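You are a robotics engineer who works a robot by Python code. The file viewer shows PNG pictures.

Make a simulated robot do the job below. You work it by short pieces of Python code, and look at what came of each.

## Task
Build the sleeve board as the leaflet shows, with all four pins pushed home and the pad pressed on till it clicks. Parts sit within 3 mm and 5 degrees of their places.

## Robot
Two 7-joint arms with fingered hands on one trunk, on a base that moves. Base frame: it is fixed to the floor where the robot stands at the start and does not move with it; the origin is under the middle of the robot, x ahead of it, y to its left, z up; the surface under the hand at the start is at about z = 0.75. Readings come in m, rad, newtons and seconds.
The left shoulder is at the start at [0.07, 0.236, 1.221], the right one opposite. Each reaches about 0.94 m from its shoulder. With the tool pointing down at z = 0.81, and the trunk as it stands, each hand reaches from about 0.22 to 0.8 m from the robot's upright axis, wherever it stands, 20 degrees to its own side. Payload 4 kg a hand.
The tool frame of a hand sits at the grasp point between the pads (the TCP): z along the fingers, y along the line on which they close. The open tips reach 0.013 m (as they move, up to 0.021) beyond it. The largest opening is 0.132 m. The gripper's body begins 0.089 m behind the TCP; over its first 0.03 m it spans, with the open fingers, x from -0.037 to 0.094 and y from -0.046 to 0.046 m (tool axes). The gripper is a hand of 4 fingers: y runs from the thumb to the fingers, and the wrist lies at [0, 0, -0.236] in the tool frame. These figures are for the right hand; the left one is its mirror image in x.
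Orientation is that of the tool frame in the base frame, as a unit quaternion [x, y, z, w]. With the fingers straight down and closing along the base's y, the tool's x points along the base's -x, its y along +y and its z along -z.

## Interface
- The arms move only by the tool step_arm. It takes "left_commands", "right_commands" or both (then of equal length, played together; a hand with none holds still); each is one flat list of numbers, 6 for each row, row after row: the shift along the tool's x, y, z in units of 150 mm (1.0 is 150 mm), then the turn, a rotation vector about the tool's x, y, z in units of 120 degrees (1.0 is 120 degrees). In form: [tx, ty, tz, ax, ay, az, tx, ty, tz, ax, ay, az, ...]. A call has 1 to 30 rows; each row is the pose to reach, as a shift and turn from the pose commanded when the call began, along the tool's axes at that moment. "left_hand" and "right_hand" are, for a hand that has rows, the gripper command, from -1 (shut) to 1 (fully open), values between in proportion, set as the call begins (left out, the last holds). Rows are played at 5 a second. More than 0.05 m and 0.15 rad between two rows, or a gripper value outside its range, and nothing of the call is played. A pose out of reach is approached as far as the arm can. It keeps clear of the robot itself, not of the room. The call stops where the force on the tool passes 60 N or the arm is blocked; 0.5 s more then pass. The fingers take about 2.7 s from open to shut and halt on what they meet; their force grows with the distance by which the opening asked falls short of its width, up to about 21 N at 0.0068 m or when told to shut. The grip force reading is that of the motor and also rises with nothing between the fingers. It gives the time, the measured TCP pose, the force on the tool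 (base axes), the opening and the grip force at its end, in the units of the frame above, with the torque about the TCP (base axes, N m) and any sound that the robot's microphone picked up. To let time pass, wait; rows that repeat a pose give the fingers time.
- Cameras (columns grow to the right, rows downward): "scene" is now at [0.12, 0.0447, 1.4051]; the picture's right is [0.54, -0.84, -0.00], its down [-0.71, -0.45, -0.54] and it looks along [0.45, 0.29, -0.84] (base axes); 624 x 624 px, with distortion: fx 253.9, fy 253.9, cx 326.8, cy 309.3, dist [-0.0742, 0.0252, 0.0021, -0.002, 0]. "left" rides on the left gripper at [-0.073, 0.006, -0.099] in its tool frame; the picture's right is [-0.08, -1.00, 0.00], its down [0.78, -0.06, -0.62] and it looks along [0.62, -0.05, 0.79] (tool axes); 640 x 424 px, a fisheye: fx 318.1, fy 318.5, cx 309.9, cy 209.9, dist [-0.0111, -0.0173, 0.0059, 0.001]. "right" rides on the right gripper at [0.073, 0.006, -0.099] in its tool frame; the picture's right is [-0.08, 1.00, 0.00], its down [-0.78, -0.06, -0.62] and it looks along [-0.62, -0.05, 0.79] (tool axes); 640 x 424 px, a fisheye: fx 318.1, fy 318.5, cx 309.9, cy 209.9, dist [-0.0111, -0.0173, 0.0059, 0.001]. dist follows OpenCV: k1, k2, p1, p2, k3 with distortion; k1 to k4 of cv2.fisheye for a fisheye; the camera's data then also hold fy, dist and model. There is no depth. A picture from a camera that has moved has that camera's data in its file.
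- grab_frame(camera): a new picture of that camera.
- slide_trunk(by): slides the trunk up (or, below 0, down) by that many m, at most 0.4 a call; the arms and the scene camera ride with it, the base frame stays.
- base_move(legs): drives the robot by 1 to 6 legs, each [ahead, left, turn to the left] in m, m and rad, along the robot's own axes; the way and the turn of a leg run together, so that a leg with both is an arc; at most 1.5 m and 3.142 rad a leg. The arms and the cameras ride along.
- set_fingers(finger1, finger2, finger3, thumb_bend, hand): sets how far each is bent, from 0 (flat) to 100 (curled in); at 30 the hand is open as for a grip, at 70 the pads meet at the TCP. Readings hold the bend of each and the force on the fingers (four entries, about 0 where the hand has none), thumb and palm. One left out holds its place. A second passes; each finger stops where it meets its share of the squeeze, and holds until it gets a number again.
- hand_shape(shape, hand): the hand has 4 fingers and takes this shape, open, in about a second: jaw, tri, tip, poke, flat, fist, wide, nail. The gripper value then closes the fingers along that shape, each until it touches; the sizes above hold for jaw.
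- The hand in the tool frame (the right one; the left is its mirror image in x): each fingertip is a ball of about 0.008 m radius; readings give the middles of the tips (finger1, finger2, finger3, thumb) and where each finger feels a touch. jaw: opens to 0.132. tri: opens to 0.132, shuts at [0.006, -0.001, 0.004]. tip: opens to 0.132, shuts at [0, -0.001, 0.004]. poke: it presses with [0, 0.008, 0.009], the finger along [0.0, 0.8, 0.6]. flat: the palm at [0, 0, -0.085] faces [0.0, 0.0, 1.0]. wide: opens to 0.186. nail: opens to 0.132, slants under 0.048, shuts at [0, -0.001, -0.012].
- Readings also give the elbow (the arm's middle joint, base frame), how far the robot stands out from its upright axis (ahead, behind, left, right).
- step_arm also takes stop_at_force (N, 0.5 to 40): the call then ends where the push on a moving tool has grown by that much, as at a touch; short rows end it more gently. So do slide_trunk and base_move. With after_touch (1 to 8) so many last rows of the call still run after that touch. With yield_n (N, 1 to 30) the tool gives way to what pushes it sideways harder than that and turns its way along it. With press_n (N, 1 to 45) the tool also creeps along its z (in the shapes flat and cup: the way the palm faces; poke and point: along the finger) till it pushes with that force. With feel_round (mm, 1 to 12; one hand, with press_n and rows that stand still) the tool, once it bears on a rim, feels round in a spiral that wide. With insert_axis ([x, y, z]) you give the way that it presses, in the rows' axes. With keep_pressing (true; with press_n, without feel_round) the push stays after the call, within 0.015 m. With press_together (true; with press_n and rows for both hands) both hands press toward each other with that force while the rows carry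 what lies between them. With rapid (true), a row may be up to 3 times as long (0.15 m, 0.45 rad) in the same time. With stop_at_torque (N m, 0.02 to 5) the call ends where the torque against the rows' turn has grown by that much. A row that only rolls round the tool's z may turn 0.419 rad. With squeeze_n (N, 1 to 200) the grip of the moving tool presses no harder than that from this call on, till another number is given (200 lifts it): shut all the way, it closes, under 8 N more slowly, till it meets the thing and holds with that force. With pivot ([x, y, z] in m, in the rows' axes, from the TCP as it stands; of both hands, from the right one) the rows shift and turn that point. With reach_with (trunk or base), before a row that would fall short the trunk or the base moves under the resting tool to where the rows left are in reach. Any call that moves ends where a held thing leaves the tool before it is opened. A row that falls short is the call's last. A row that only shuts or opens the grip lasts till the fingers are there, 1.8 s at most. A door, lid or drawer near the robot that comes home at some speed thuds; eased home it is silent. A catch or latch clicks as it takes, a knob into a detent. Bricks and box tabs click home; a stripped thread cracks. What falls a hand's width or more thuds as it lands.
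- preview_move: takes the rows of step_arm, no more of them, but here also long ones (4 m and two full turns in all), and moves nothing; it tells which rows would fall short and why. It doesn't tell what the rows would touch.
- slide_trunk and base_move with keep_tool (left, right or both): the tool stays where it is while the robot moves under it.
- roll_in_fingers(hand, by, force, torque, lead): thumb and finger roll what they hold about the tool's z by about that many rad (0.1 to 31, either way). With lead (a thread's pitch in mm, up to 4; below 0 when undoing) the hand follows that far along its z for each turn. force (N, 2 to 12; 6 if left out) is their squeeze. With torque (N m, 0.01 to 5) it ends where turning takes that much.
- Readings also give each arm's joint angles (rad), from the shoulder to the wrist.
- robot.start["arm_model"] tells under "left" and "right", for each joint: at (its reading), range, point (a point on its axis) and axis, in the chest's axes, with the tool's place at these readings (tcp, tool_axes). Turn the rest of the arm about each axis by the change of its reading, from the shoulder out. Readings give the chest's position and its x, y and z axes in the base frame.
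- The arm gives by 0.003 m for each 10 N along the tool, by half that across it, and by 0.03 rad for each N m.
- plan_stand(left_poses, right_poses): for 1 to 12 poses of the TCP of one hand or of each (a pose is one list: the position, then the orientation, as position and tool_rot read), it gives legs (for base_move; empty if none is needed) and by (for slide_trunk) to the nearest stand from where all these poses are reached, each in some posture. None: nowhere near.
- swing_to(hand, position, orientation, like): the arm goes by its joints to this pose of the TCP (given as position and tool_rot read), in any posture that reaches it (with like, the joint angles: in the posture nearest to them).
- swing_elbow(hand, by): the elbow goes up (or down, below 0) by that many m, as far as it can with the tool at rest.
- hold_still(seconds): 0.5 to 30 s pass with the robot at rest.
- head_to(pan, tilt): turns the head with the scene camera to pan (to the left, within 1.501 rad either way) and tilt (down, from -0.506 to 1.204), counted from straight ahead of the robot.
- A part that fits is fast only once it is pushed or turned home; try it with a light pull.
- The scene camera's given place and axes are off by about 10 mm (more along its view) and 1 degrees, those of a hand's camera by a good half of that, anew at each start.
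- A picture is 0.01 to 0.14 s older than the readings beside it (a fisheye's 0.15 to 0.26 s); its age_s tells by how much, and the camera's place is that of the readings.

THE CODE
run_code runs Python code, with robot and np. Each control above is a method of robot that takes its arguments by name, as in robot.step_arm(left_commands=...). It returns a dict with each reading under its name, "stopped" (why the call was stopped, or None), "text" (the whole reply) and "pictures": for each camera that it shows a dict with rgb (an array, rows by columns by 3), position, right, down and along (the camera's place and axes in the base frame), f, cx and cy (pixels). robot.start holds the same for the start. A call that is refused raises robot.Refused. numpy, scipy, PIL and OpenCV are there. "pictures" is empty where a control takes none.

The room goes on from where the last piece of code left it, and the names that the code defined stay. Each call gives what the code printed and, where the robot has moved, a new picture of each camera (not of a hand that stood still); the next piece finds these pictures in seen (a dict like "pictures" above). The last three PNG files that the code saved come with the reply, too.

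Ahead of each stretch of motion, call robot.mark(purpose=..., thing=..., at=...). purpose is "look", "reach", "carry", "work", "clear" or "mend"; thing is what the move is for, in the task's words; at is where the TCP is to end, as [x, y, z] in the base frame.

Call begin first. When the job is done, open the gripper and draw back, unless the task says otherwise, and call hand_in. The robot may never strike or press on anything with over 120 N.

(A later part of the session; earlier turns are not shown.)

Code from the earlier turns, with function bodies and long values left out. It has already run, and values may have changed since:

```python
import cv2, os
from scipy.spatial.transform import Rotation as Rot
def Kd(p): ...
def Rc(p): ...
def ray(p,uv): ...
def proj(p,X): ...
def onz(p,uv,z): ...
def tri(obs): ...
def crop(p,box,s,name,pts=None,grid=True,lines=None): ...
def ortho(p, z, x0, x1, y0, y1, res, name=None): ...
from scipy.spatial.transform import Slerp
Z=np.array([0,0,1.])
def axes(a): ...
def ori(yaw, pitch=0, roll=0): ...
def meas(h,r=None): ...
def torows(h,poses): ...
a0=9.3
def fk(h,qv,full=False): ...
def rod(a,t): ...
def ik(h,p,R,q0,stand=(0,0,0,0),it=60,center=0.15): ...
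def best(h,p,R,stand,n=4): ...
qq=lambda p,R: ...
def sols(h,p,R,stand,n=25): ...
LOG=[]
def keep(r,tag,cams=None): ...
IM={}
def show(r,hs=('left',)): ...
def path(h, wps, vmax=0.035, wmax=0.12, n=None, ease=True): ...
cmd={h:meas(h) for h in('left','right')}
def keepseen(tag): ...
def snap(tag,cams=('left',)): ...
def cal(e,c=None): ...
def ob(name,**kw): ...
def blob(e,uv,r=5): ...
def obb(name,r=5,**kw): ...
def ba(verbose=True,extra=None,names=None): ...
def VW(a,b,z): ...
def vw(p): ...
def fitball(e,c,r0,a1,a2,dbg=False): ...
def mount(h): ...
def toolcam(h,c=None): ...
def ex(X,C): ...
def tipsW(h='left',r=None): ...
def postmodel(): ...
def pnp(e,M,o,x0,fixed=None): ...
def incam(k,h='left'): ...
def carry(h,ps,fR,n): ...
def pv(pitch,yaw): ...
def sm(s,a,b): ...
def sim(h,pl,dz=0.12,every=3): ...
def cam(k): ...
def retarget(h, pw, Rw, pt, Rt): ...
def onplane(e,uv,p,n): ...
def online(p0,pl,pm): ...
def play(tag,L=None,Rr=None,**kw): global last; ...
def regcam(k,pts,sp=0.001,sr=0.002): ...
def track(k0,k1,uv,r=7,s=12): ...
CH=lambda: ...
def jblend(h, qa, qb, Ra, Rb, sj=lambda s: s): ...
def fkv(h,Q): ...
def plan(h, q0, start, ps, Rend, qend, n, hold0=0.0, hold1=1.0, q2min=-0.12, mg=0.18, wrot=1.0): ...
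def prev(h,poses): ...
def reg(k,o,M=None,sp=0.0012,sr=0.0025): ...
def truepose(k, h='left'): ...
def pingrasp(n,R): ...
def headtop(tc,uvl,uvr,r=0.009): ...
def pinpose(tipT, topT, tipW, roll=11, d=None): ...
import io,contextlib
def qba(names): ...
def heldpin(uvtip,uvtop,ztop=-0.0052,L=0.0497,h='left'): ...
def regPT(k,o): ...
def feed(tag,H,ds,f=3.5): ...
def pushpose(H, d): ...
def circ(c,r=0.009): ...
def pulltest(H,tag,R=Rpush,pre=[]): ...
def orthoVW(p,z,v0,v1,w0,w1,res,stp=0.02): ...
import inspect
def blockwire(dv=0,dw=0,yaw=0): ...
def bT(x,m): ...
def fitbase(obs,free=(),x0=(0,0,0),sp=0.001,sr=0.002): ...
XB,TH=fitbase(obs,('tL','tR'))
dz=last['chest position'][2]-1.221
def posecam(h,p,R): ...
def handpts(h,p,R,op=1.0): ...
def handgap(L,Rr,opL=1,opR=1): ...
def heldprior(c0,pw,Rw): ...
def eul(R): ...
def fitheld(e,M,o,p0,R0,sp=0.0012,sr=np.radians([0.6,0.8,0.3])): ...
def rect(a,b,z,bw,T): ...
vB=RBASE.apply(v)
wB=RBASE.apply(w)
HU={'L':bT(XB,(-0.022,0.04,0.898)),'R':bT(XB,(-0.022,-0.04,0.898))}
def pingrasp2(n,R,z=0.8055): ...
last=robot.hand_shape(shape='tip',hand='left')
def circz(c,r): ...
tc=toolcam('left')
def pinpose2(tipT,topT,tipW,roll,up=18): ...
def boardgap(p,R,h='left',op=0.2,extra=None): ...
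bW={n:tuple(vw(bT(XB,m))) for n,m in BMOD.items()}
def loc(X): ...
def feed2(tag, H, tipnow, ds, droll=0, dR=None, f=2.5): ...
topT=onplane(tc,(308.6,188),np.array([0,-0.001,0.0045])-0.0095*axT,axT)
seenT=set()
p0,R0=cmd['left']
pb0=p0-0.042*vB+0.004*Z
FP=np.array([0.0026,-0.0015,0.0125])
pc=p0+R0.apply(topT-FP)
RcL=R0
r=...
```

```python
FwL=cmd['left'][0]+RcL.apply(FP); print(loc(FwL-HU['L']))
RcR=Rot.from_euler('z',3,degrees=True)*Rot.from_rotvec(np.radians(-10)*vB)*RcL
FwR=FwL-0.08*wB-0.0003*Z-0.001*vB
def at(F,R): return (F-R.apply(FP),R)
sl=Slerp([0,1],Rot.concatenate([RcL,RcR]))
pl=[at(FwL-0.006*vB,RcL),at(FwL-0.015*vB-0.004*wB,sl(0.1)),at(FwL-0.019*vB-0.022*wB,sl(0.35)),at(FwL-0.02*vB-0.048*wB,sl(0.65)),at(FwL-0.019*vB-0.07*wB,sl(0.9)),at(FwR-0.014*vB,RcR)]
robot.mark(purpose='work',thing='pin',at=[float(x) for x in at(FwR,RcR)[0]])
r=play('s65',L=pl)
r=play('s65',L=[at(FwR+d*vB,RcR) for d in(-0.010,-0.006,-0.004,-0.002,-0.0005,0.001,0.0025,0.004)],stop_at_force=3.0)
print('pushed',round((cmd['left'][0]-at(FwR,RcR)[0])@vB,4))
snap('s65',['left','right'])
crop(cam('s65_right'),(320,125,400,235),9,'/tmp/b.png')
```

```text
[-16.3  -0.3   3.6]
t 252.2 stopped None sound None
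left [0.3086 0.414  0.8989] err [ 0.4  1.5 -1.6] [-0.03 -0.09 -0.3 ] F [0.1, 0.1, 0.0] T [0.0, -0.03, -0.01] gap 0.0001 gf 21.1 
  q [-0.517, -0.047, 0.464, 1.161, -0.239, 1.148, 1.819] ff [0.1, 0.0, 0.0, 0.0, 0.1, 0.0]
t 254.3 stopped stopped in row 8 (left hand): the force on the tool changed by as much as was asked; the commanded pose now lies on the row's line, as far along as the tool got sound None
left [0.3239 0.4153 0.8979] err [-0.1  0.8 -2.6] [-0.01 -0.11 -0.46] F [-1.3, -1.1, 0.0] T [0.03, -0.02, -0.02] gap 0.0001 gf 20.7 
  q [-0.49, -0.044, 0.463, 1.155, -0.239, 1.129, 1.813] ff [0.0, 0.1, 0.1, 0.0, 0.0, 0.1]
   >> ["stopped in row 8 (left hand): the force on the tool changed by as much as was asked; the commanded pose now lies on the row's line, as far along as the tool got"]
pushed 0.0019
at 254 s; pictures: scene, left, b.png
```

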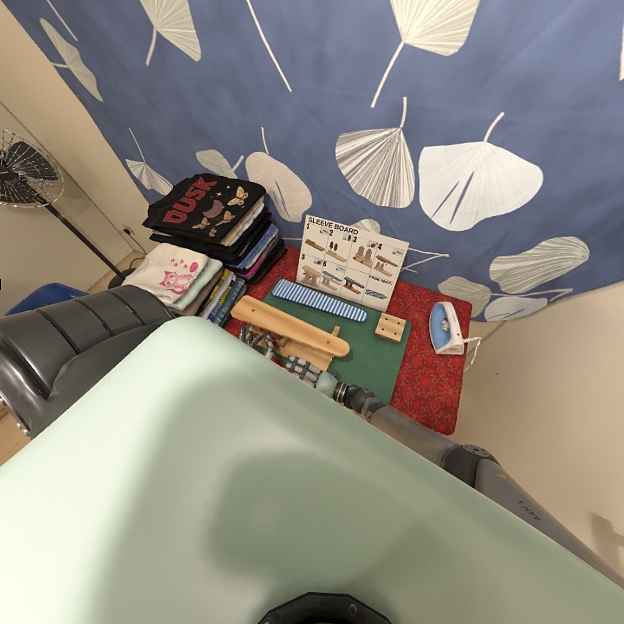

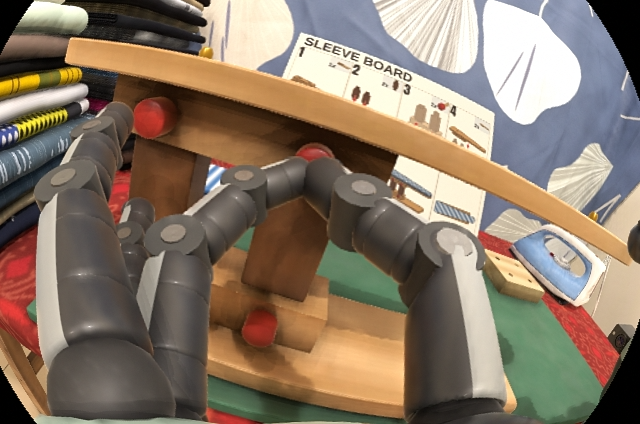

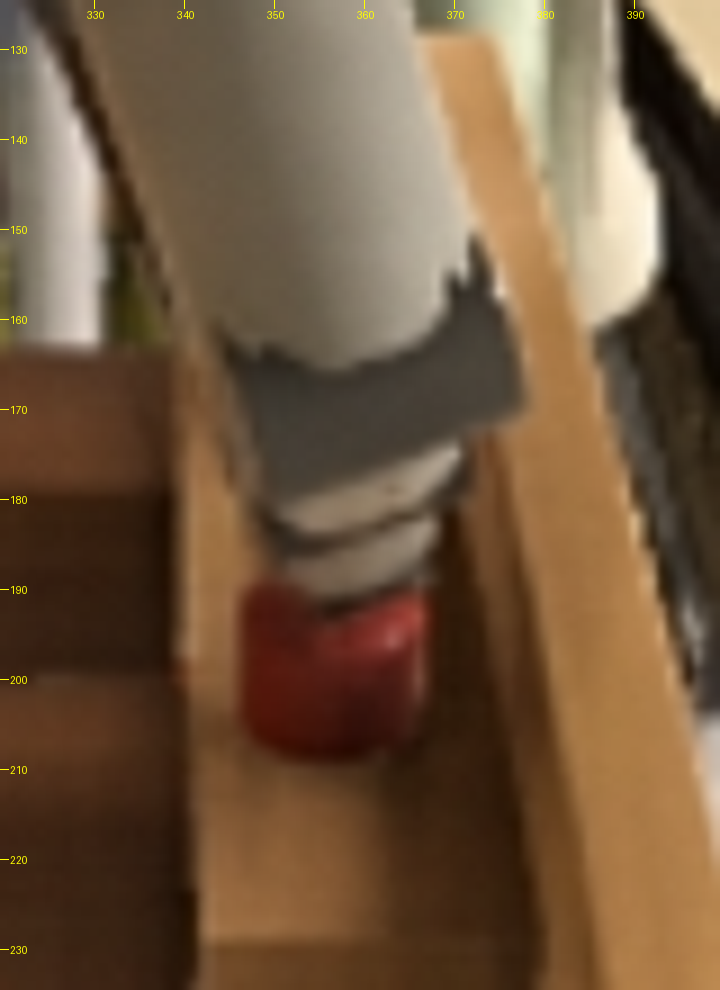

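```python
crop(cam('s65_right'),(320,180,400,280),9,'/tmp/a.png')
def circB(c,r=0.009): return [c+r*(np.cos(a)*wB+np.sin(a)*Z) for a in np.linspace(0,2*np.pi,25)]
e=reg('s65_right',dict(uFRb=(341.5,229.0),uFRt=(379.6,228.2)),bW,sp=0.003,sr=0.002)
crop(e,(330,175,385,235),14,'/tmp/b.png',lines=[circB(HU['R']),circB(HU['R']-0.0125*vB)])
e=reg('s64_right',dict(uFLb=(338.8,151.3)),bW,sp=0.003,sr=0.002)
crop(e,(330,135,385,180),14,'/tmp/c.png',lines=[circB(HU['L']),circB(HU['L']-0.0125*vB)])
```

```text
D [-3.1 -2.  -0.8  0.2 -0.3 -0.2] res [-0.2  0.2  0.1 -0.2]
D [-3.2 -1.2  0.1  0.2 -0.6 -0.1] res [-0.1 -0. ]
at 254 s; pictures: a.png, b.png, c.png
```

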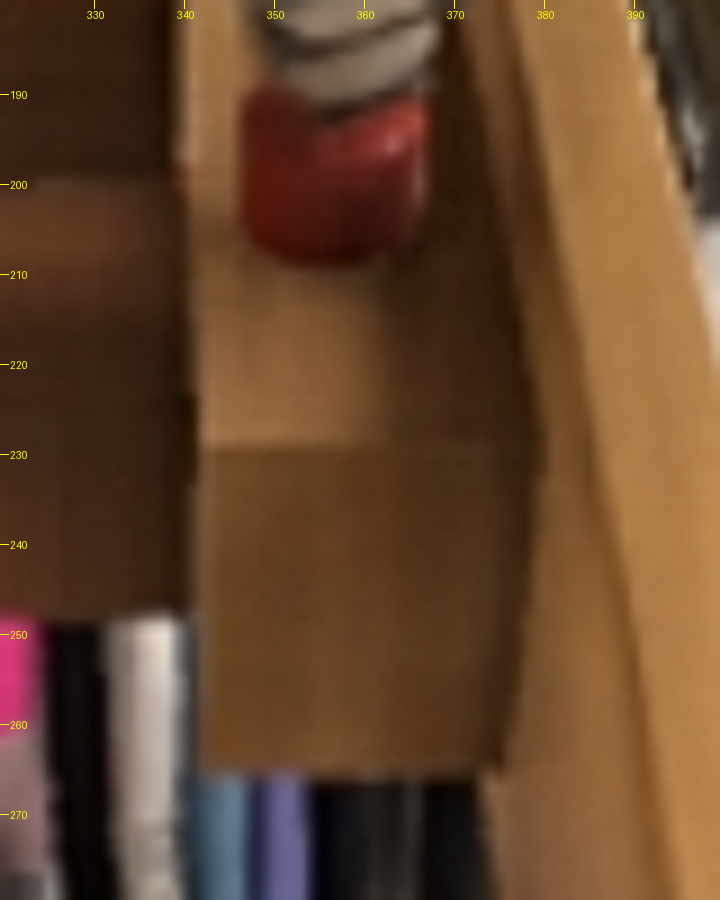

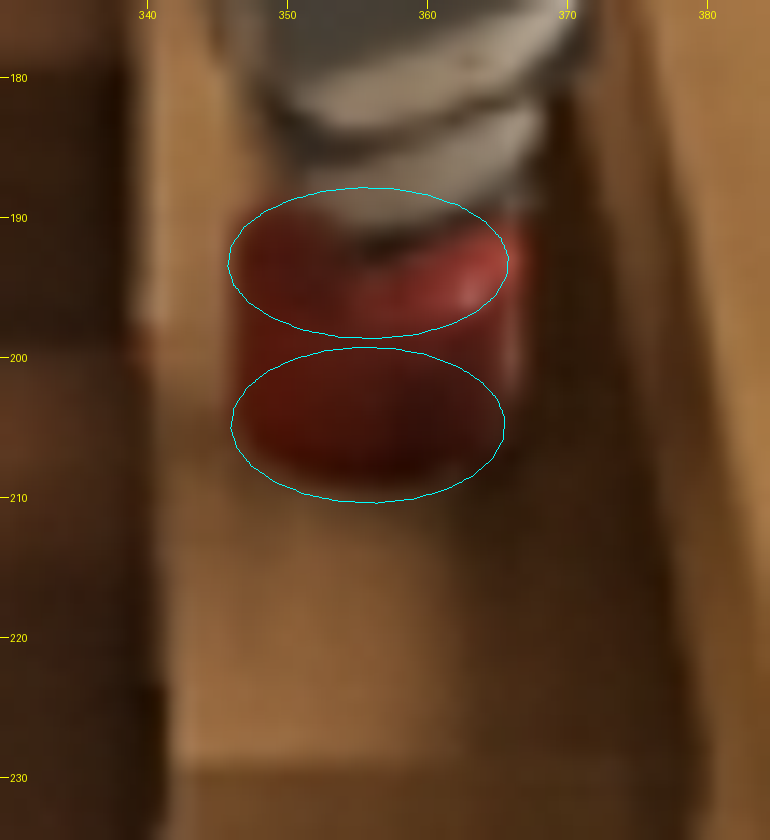

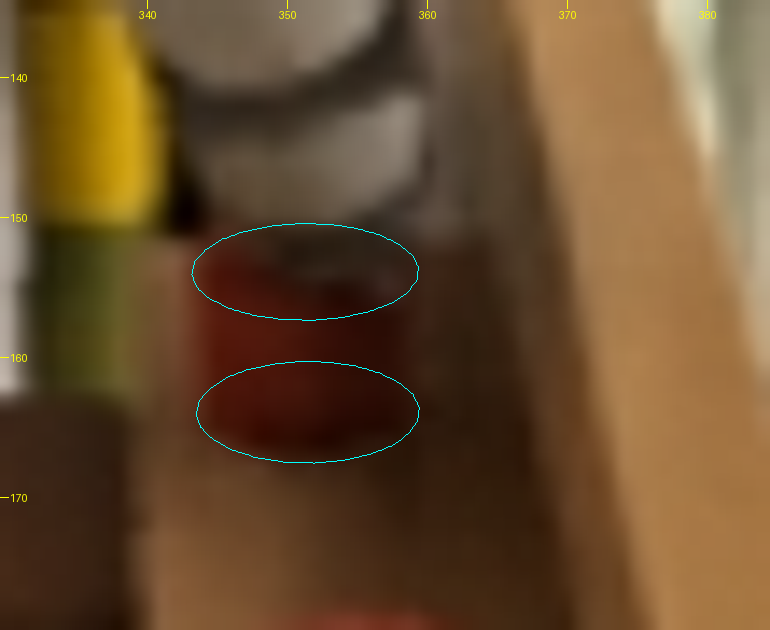

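```python
orthoVW(cam('s44_left'),0.761,0.59,0.80,0.22,0.52,0.0003).save('/tmp/a.png')
orthoVW(cam('s51_left'),0.775,0.60,0.80,0.04,0.34,0.0003).save('/tmp/b.png')
crop(cam('s58_left'),(0,140,170,340),5,'/tmp/c.png')
```

```text
at 254 s; pictures: a.png, b.png, c.png
```

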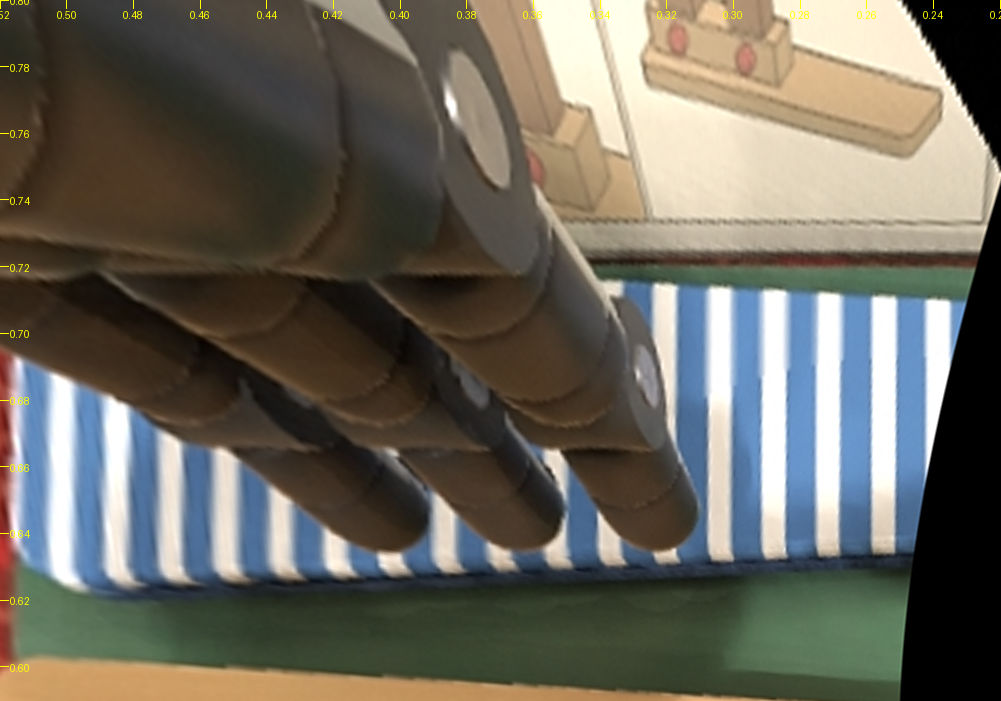

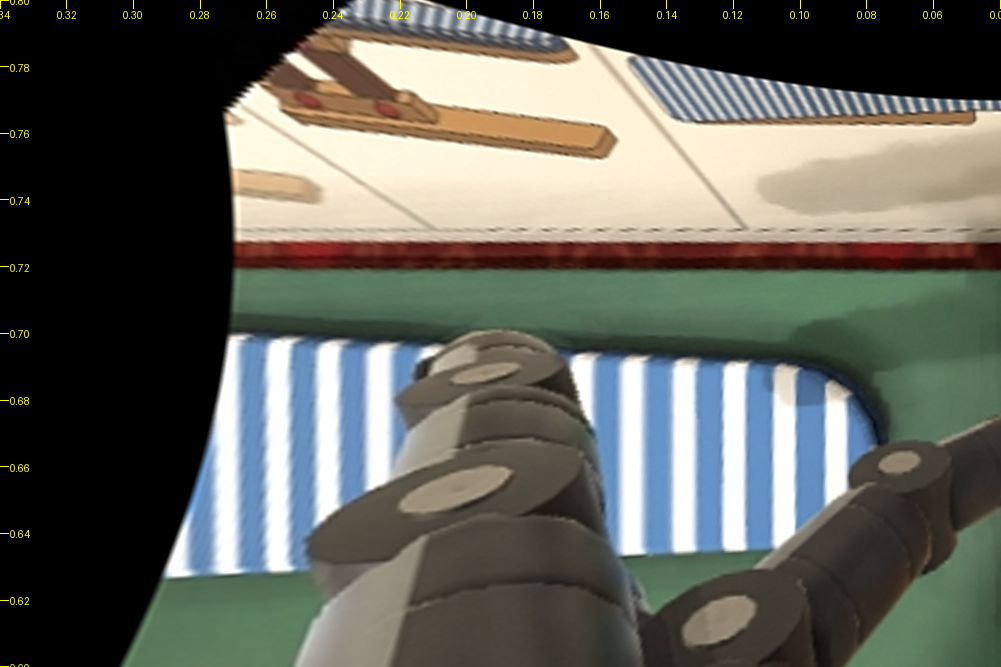

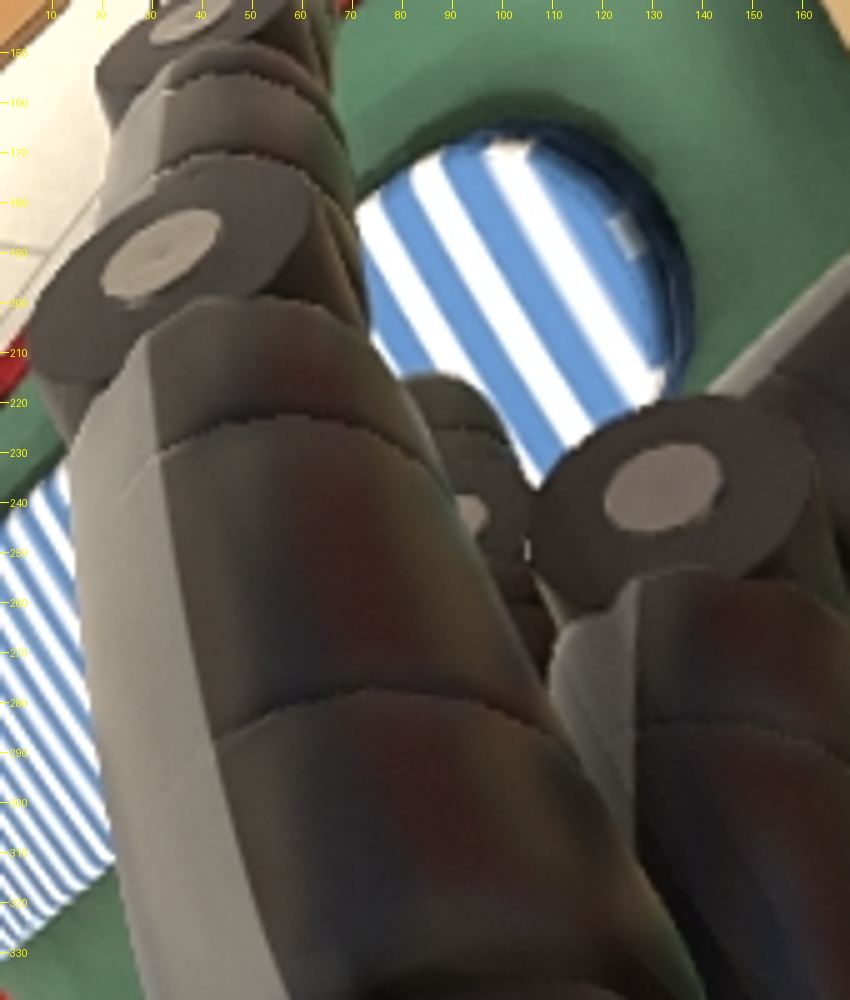

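```python
p0,R0=cmd['left']; pb0=p0-0.036*vB+0.004*Z
robot.mark(purpose='clear',thing='pin',at=[float(x) for x in pb0])
r=play('s66',L=[(p0-0.005*vB,R0),(p0-0.017*vB,R0),(p0-0.030*vB+0.001*Z,R0),(pb0,R0)],left_hand=0.0)
snap('s66',['left','right'])
crop(cam('s66_right'),(225,125,400,275),6,'/tmp/b.png')
cmd['left']=(cmd['left'][0]-0.002*Z,cmd['left'][1])
pPad=VW(0.664,0.308,0.7765); RPad=ori(a0-90); e_=vw(pPad); s_=vw(cmd['left'][0])
qe=ik('left',pPad+0.045*Z,RPad,[0.5,0.1,0.2,0.9,-0.1,-1.3,0.0],(0,0,0,dz)); print(qe)
plL=plan('left',last['left_joint angles'],cmd['left'],[(0,*s_),(0.22,0.35,0.36,0.975),(0.45,0.45,0.345,1.015),(0.68,0.59,0.32,0.975),(0.87,0.66,0.308,0.88),(1,0.664,0.308,0.822)],RPad,qe[0],26,hold1=0.92)
last_shape=last['left_shape']; last['left_shape']='jaw'
print([boardgap(p,R,op=0.6) for p,R in plL],handgap(plL,[cmd['right']]*len(plL),0.8,0.9).min()); last['left_shape']=last_shape
prev('left',plL+[(pPad,RPad)])
```

```text
t 255.5 stopped None sound None
left [0.2881 0.4093 0.9038] err [-0.2 -0.7 -0.7] [-0.03 -0.09 -0.3 ] F [-0.1, 0.6, -0.8] T [-0.03, 0.02, 0.01] gap 0.0655 gf 0.1 
  q [-0.56, -0.061, 0.471, 1.187, -0.255, 1.168, 1.813] ff [0.1, 0.1, 0.0, 0.0, 0.1, 0.0]
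(array([ 0.5775,  0.2042,  0.2333,  0.6761, -0.1419, -1.2846, -0.0082]), np.float64(8.227432745788206e-13), np.float64(0.6056312566107298), array([0.2844, 0.3158, 1.1885]))
max step 0.029 0.135 miss 0.0007
0 [0.351 0.358 0.909] z [0.97 0.09 0.22] y [-0.04  0.98 -0.21] [-0.59 -0.06  0.48  1.24 -0.29  1.12  1.78] [-0.06  0.24  1.15]
3 [0.35  0.36  0.951] z [ 0.99 -0.06  0.1 ] y [ 0.06  1.   -0.03] [-0.74 -0.05  0.56  1.52 -0.48  0.88  1.6 ] [-0.1   0.26  1.18]
6 [0.354 0.359 0.983] z [ 0.98 -0.2  -0.08] y [0.21 0.96 0.18] [-0.82 -0.03  0.67  1.76 -0.66  0.59  1.47] [-0.12  0.27  1.2 ]
9 [0.409 0.351 1.009] z [ 0.92 -0.3  -0.26] y [0.38 0.85 0.37] [-0.74  0.02  0.77  1.94 -0.82  0.22  1.39] [-0.1   0.29  1.18]
12 [0.479 0.34  1.012] z [ 0.83 -0.31 -0.46] y [0.53 0.68 0.5 ] [-0.52  0.11  0.78  2.   -0.97 -0.19  1.33] [-0.03  0.31  1.15]
15 [0.559 0.326 0.99 ] z [ 0.71 -0.26 -0.66] y [0.69 0.48 0.55] [-0.22  0.19  0.67  1.87 -1.09 -0.63  1.22] [0.08 0.31 1.12]
18 [0.621 0.314 0.948] z [ 0.5  -0.16 -0.85] y [0.85 0.25 0.46] [ 0.08  0.24  0.5   1.59 -1.11 -1.01  1.05] [0.18 0.31 1.12]
21 [0.66  0.308 0.881] z [ 0.17 -0.06 -0.98] y [0.98 0.07 0.17] [ 0.42  0.3   0.27  1.04 -0.91 -1.25  0.77] [0.29 0.31 1.17]
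24 [0.664 0.308 0.829] z [-0. -0. -1.] y [ 1.  0. -0.] [ 0.64  0.33  0.05  0.57 -0.65 -1.18  0.53] [0.35 0.3  1.21]
25 [0.664 0.308 0.822] z [-0.  0. -1.] y [ 1. -0. -0.] [ 0.66  0.33  0.03  0.52 -0.61 -1.15  0.51] [0.35 0.3  1.21]
[0.029, 0.031, 0.027, 0.025, 0.026, 0.032, 0.037, 0.042, 0.05, 0.05, 0.052, 0.05, 0.046, 0.039, 0.041, 0.051, 0.057, 0.066, 0.078, 0.093, 0.109, 0.119, 0.125, 0.132, 0.135, 0.135] 0.04
left hand would fall short: row 27 (row 27: the arm is stretched; short by 0.011 m and 0.0 rad; the last pose is in reach with the trunk moved by -0.1 m; with reach_with the robot looks for a place from which the rows are in reach)
at 256 s; pictures: scene, left, b.png
```

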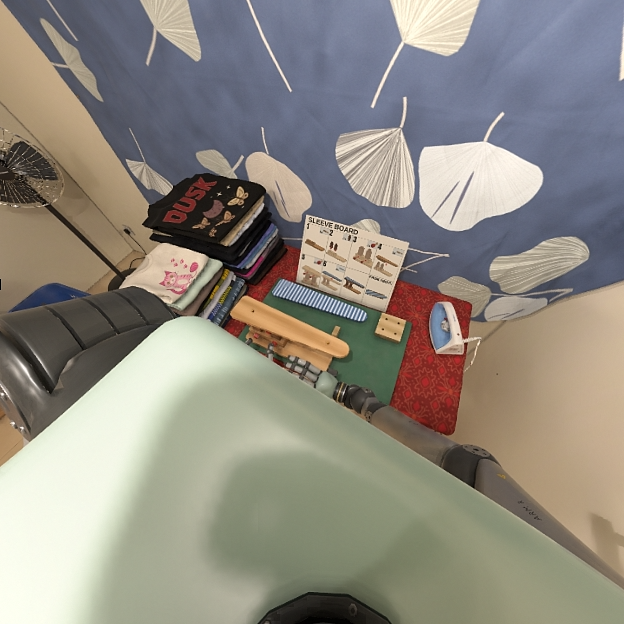

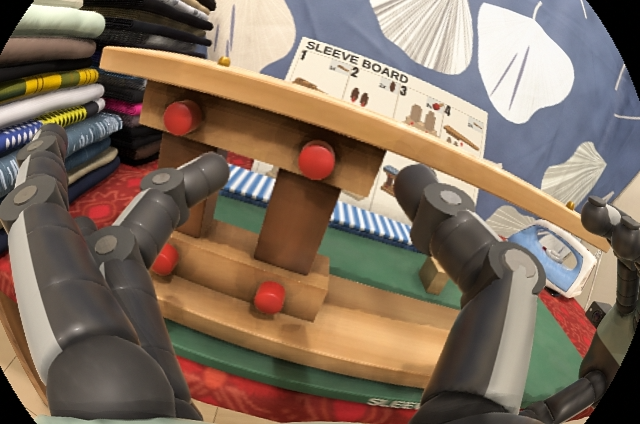

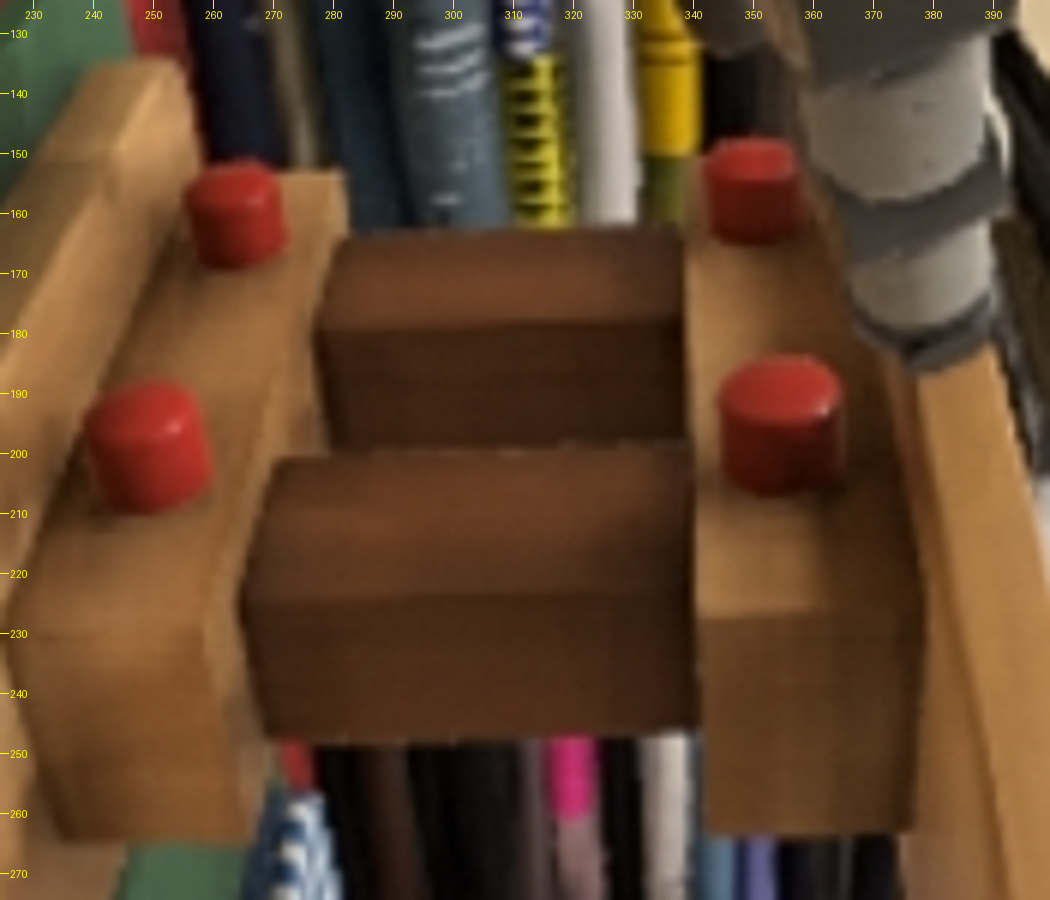

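```python
qe=ik('left',VW(0.664,0.308,0.86),RPad,[0.5,0.1,0.2,0.9,-0.1,-1.3,0.0],(0,0,0,dz))
plL=plan('left',last['left_joint angles'],cmd['left'],[(0,*s_),(0.23,0.35,0.36,0.975),(0.48,0.45,0.345,1.015),(0.73,0.59,0.32,0.975),(0.9,0.657,0.309,0.895),(1,0.664,0.308,0.86)],RPad,qe[0],25,hold1=0.98)
last['left_shape']='jaw'
g=[boardgap(p,R,op=0.6) for p,R in plL]; g2=handgap(plL,[cmd['right']]*len(plL),0.8,0.9).min(); print(g,g2)
if prev('left',plL) and min(g)>0.015 and g2>0.03:
    robot.mark(purpose='reach',thing='pad',at=[float(x) for x in pPad])
    last=robot.hand_shape(shape='jaw',hand='left')
    r=play('s67',L=plL,left_hand=0.40); snap('s67',['left','right'])
    print(tipsW('left'))
    orthoVW(cam('s67_left'),0.775,0.58,0.76,0.20,0.52,0.00027).save('/tmp/a.png')
    crop(cam('s67_right'),(225,115,400,275),6,'/tmp/b.png')
```

```text
max step 0.03 0.135 miss 0.001
0 [0.351 0.358 0.909] z [0.97 0.09 0.22] y [-0.05  0.98 -0.21] [-0.59 -0.06  0.48  1.24 -0.29  1.12  1.78] [-0.06  0.24  1.15]
3 [0.35  0.36  0.951] z [ 0.99 -0.05  0.09] y [ 0.05  1.   -0.02] [-0.74 -0.06  0.56  1.54 -0.47  0.86  1.6 ] [-0.1   0.25  1.18]
6 [0.353 0.36  0.983] z [ 0.98 -0.17 -0.1 ] y [0.19 0.96 0.2 ] [-0.83 -0.06  0.67  1.79 -0.64  0.56  1.46] [-0.13  0.26  1.2 ]
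9 [0.405 0.352 1.008] z [ 0.93 -0.25 -0.28] y [0.35 0.85 0.39] [-0.75 -0.02  0.77  1.98 -0.79  0.17  1.37] [-0.1   0.27  1.18]
12 [0.471 0.341 1.013] z [ 0.84 -0.25 -0.48] y [0.51 0.68 0.53] [-0.55  0.05  0.78  2.06 -0.93 -0.26  1.3 ] [-0.04  0.29  1.15]
15 [0.547 0.328 0.994] z [ 0.71 -0.19 -0.67] y [0.67 0.48 0.57] [-0.25  0.13  0.68  1.95 -1.05 -0.7   1.18] [0.06 0.3  1.12]
18 [0.613 0.316 0.957] z [ 0.51 -0.11 -0.85] y [0.84 0.26 0.47] [ 0.06  0.19  0.52  1.67 -1.07 -1.1   1.01] [0.17 0.3  1.12]
21 [0.658 0.309 0.893] z [ 0.17 -0.04 -0.98] y [0.98 0.08 0.17] [ 0.4   0.27  0.31  1.1  -0.91 -1.32  0.76] [0.28 0.3  1.16]
24 [0.664 0.308 0.86 ] z [-0. -0. -1.] y [ 1. -0. -0.] [ 0.6   0.32  0.14  0.72 -0.75 -1.31  0.6 ] [0.34 0.3  1.2 ]
[0.029, 0.03, 0.027, 0.026, 0.028, 0.033, 0.039, 0.044, 0.049, 0.048, 0.05, 0.049, 0.046, 0.04, 0.037, 0.045, 0.054, 0.063, 0.074, 0.089, 0.105, 0.116, 0.124, 0.129, 0.13] 0.04
every row is in reach
t 262.5 stopped None sound None
left [0.6059 0.4108 0.8593] err [ 0.4 -0.5 -0.7] [-0.16 -0.01 -0.13] F [0.7, 1.1, 0.1] T [0.03, 0.01, 0.02] gap 0.0918 gf 0.0 
  q [0.829, 0.461, -0.461, 0.454, -1.086, -0.829, 1.122] ff [0.0, 0.1, 0.0, 0.0, 0.1, 0.0]
[[0.7187 0.2836 0.8543]
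 [0.7184 0.3078 0.8546]
 [0.7181 0.3298 0.8542]
 [0.6085 0.3072 0.8542]]
at 263 s; pictures: scene, left, a.png, b.png
```

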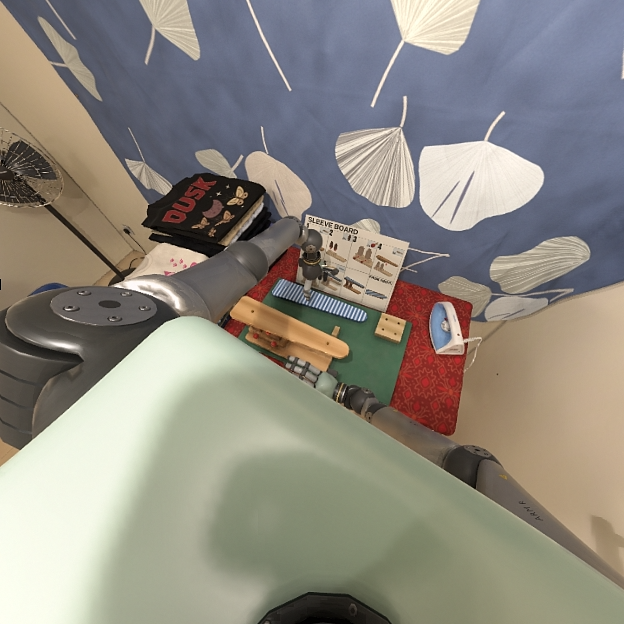

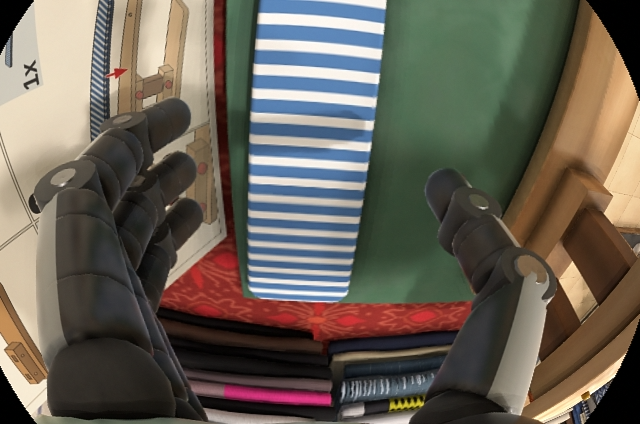

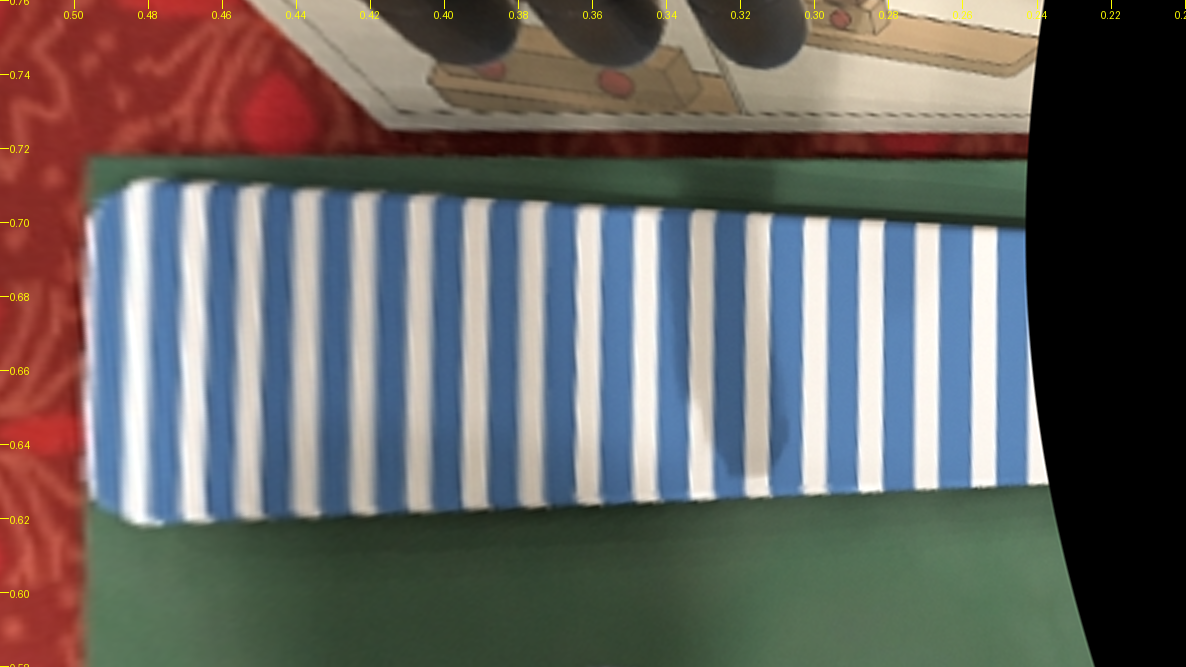

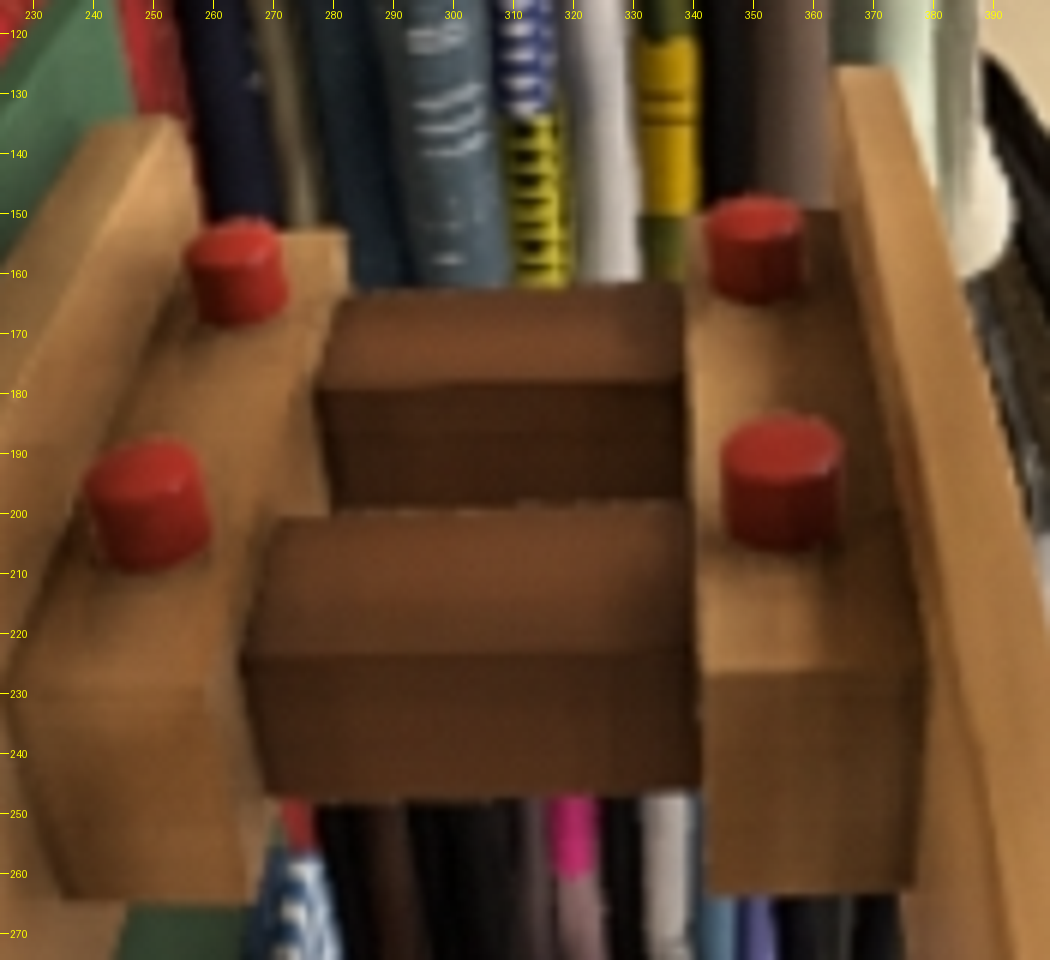

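```python
def pingaps(key,olow,oup):
    im=IM[key]['rgb'].astype(float); big=cv2.resize(im,None,fx=4,fy=4,interpolation=cv2.INTER_CUBIC)
    red=(big[...,0]>2.7*big[...,1])&(big[...,0]>35)|((big[...,0]>2.0*big[...,1])&(big[...,2]>0.8*big[...,1])&(big[...,0]>100))
    for nm,o,z in(('lower',olow,0.8008),('upper',oup,0.898)):
        with contextlib.redirect_stdout(io.StringIO()): e=reg(key,o,bW,sp=0.003,sr=0.004)
        for s_,n in((1,'L'),(-1,'R')):
            H=bT(XB,(-0.022,0.04*s_,z))
            def sil(g): return proj(e,np.array(circB(H-g*vB)+circB(H-(g+0.0135)*vB)))
            uv=sil(0); u0,v0=uv.min(0)-[0,4]; u1,v1=uv.max(0)+[0,3]; uc=(u0+u1)/2
            sub=red[int((v0+.5)*4):int((v1+.5)*4),int((uc-3+.5)*4):int((uc+3+.5)*4)].mean(1)>0.5
            rows=(np.nonzero(sub)[0]+int((v0+.5)*4)+.5)/4-.5
            sc=(sil(0)[:,1].mean()-sil(0.001)[:,1].mean())
            print(nm,n,'top/bottom gap mm',round((uv[:,1].min()-rows.min())/sc,1),round((uv[:,1].max()-rows.max())/sc,1))
pingaps('s67_right',dict(bFR=(258.3,228.6),bFRb=(224,229),bBRb=(234.7,264),bBR=(266.6,264.7),bFL=(281.7,152.8)),dict(uFRb=(341.2,226.7),uBRb=(342,263.2),uFLb=(338.5,150.1),uFRt=(378.8,225.6)))
```

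```text
lower L top/bottom gap mm 1.7 2.6
lower R top/bottom gap mm -0.6 2.5
upper L top/bottom gap mm -0.8 2.0
upper R top/bottom gap mm -1.2 2.3
at 263 s; pictures: none, as the robot has not moved
```

```python
robot.mark(purpose='reach',thing='pad',at=[float(x) for x in pPad])
z0=last['chest position'][2]; last=robot.slide_trunk(by=-0.06); dzz=last['chest position'][2]-z0; print(dzz,last['stopped'])
for h in cmd: cmd[h]=(cmd[h][0]-0.06*Z,cmd[h][1])
show(last,['left','right'])
pPad=VW(0.6645,0.308,0.7772)
if np.linalg.norm(last['left_ft_force'])<3:
    p0=cmd['left'][0]
    r=play('s68',L=[(p0+(pPad-p0)*t,RPad) for t in(0.2,0.45,0.7,0.88,1)],stop_at_force=2.5); print(tipsW('left')); snap('s68',['left'])
    orthoVW(cam('s68_left'),0.775,0.58,0.76,0.22,0.52,0.00027).save('/tmp/a.png')
```

```text
-0.06000000000000005 None
t 263.8 stopped None sound None
left [0.6068 0.4129 0.7998] err [ 1.3  1.6 -0.2] [-0.16 -0.01 -0.06] F [-0.6, 0.1, 0.3] T [0.01, -0.01, 0.0] gap 0.0918 gf 0.1 
  q [0.831, 0.463, -0.468, 0.454, -1.089, -0.824, 1.127] ff [0.1, 0.0, 0.0, 0.0, 0.0, 0.0]
right [0.2743 0.2742 0.811 ] err [-0.2  1.3  1. ] [0.05 0.19 0.  ] F [-0.4, 0.2, 0.3] T [0.04, -0.01, 0.0] gap 0.1182 gf 0.0 
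  q [0.51, -0.063, -1.925, 0.728, 0.251, 0.806, 0.698] ff [0.0, 0.0, 0.1, 0.0, 0.1, 0.0]
t 265.4 stopped None sound None
left [0.6064 0.4118 0.7754] err [ 0.4  0.5 -1.8] [-0.25  0.06 -0.06] F [0.4, 0.8, -0.7] T [0.0, 0.0, 0.02] gap 0.0918 gf 0.1 
  q [0.866, 0.41, -0.466, 0.291, -0.951, -0.789, 0.97] ff [0.0, 0.0, 0.1, 0.0, 0.1, 0.1]
[[0.7193 0.2846 0.7703]
 [0.7191 0.3088 0.7706]
 [0.7187 0.3308 0.7702]
 [0.6092 0.308  0.7704]]
at 265 s; pictures: scene, right, left, a.png
```

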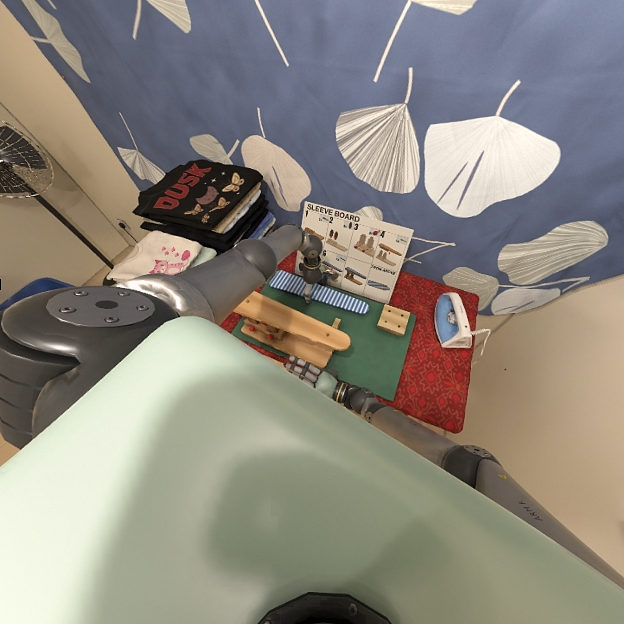

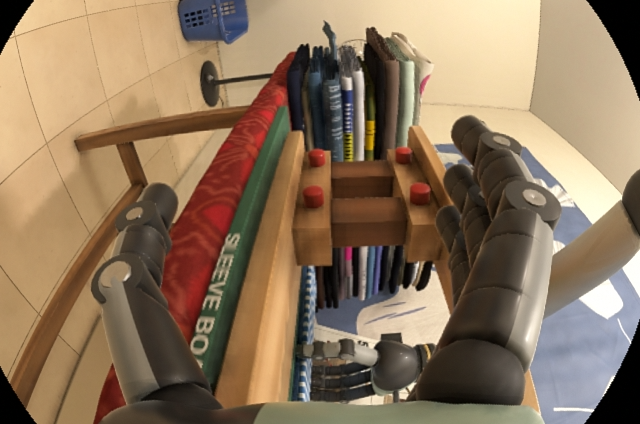

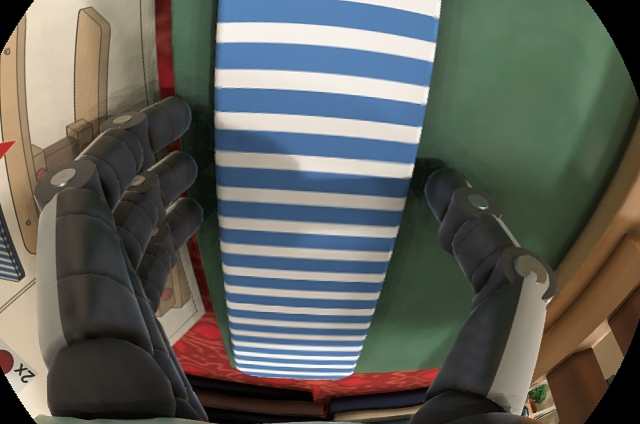

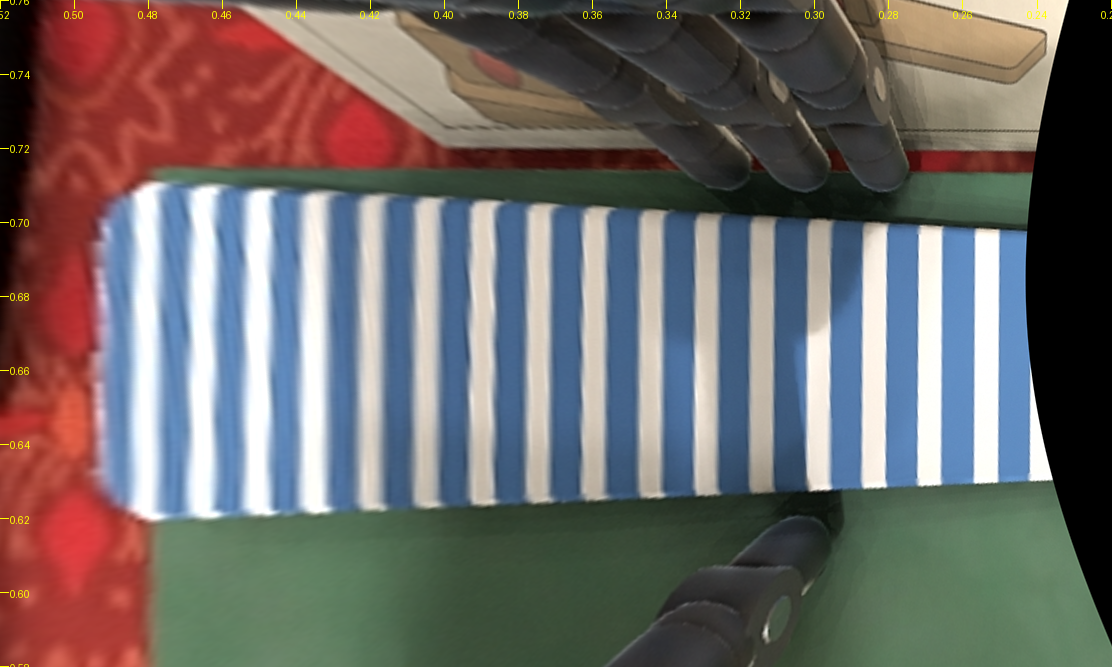

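```python
snap('s68',['right'])
e=cam('s68_right')
crop(e,(280,320,345,402),12,'/tmp/a.png',lines=[[VW(0.6235,0.40,z),VW(0.629,0.26,z)] for z in(0.761,0.775)],pts=[VW(*tipsW('left')[3])])
crop(e,(280,320,345,402),12,'/tmp/b.png')
```

```text
at 265 s; pictures: a.png, b.png
```

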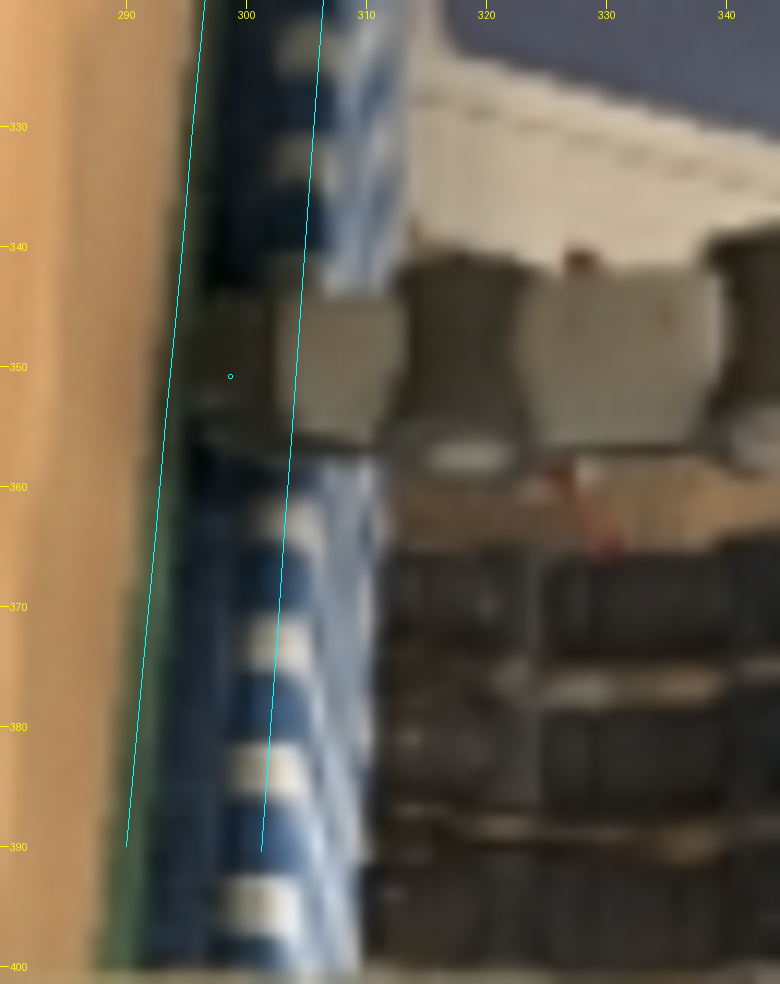

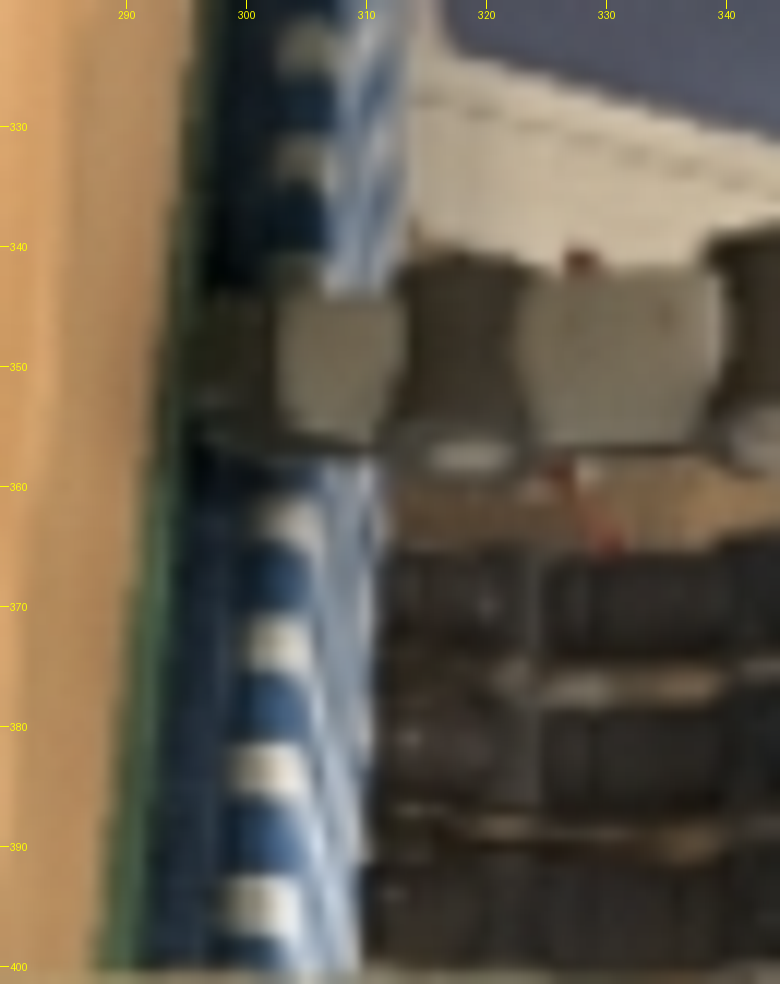

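```python
r=play('s69',L=[cmd['left']],left_hand=-1); print(tipsW('left'),r['left_fingertips']); snap('s69',['left'])
orthoVW(cam('s69_left'),0.775,0.58,0.76,0.22,0.52,0.00027).save('/tmp/a.png')
```

```text
t 266.9 stopped None sound None
left [0.6064 0.4117 0.7755] err [ 0.4  0.4 -1.7] [-0.25  0.06 -0.06] F [0.5, -0.3, 0.9] T [-0.04, 0.0, -0.01] gap 0.0717 gf 21.2 
  q [0.864, 0.41, -0.466, 0.293, -0.951, -0.789, 0.972] ff [2.8, 2.9, 3.2, 0.1, 9.3, 0.0]
[[0.7053 0.2851 0.7704]
 [0.7069 0.3091 0.7703]
 [0.7081 0.3314 0.7697]
 [0.6173 0.3082 0.7714]] [[-0.0231, 0.0404, 0.0051], [0.0009, 0.0419, 0.0051], [0.0232, 0.0431, 0.0056], [-0.0001, -0.0477, 0.0042]]
at 267 s; pictures: scene, left, a.png
```

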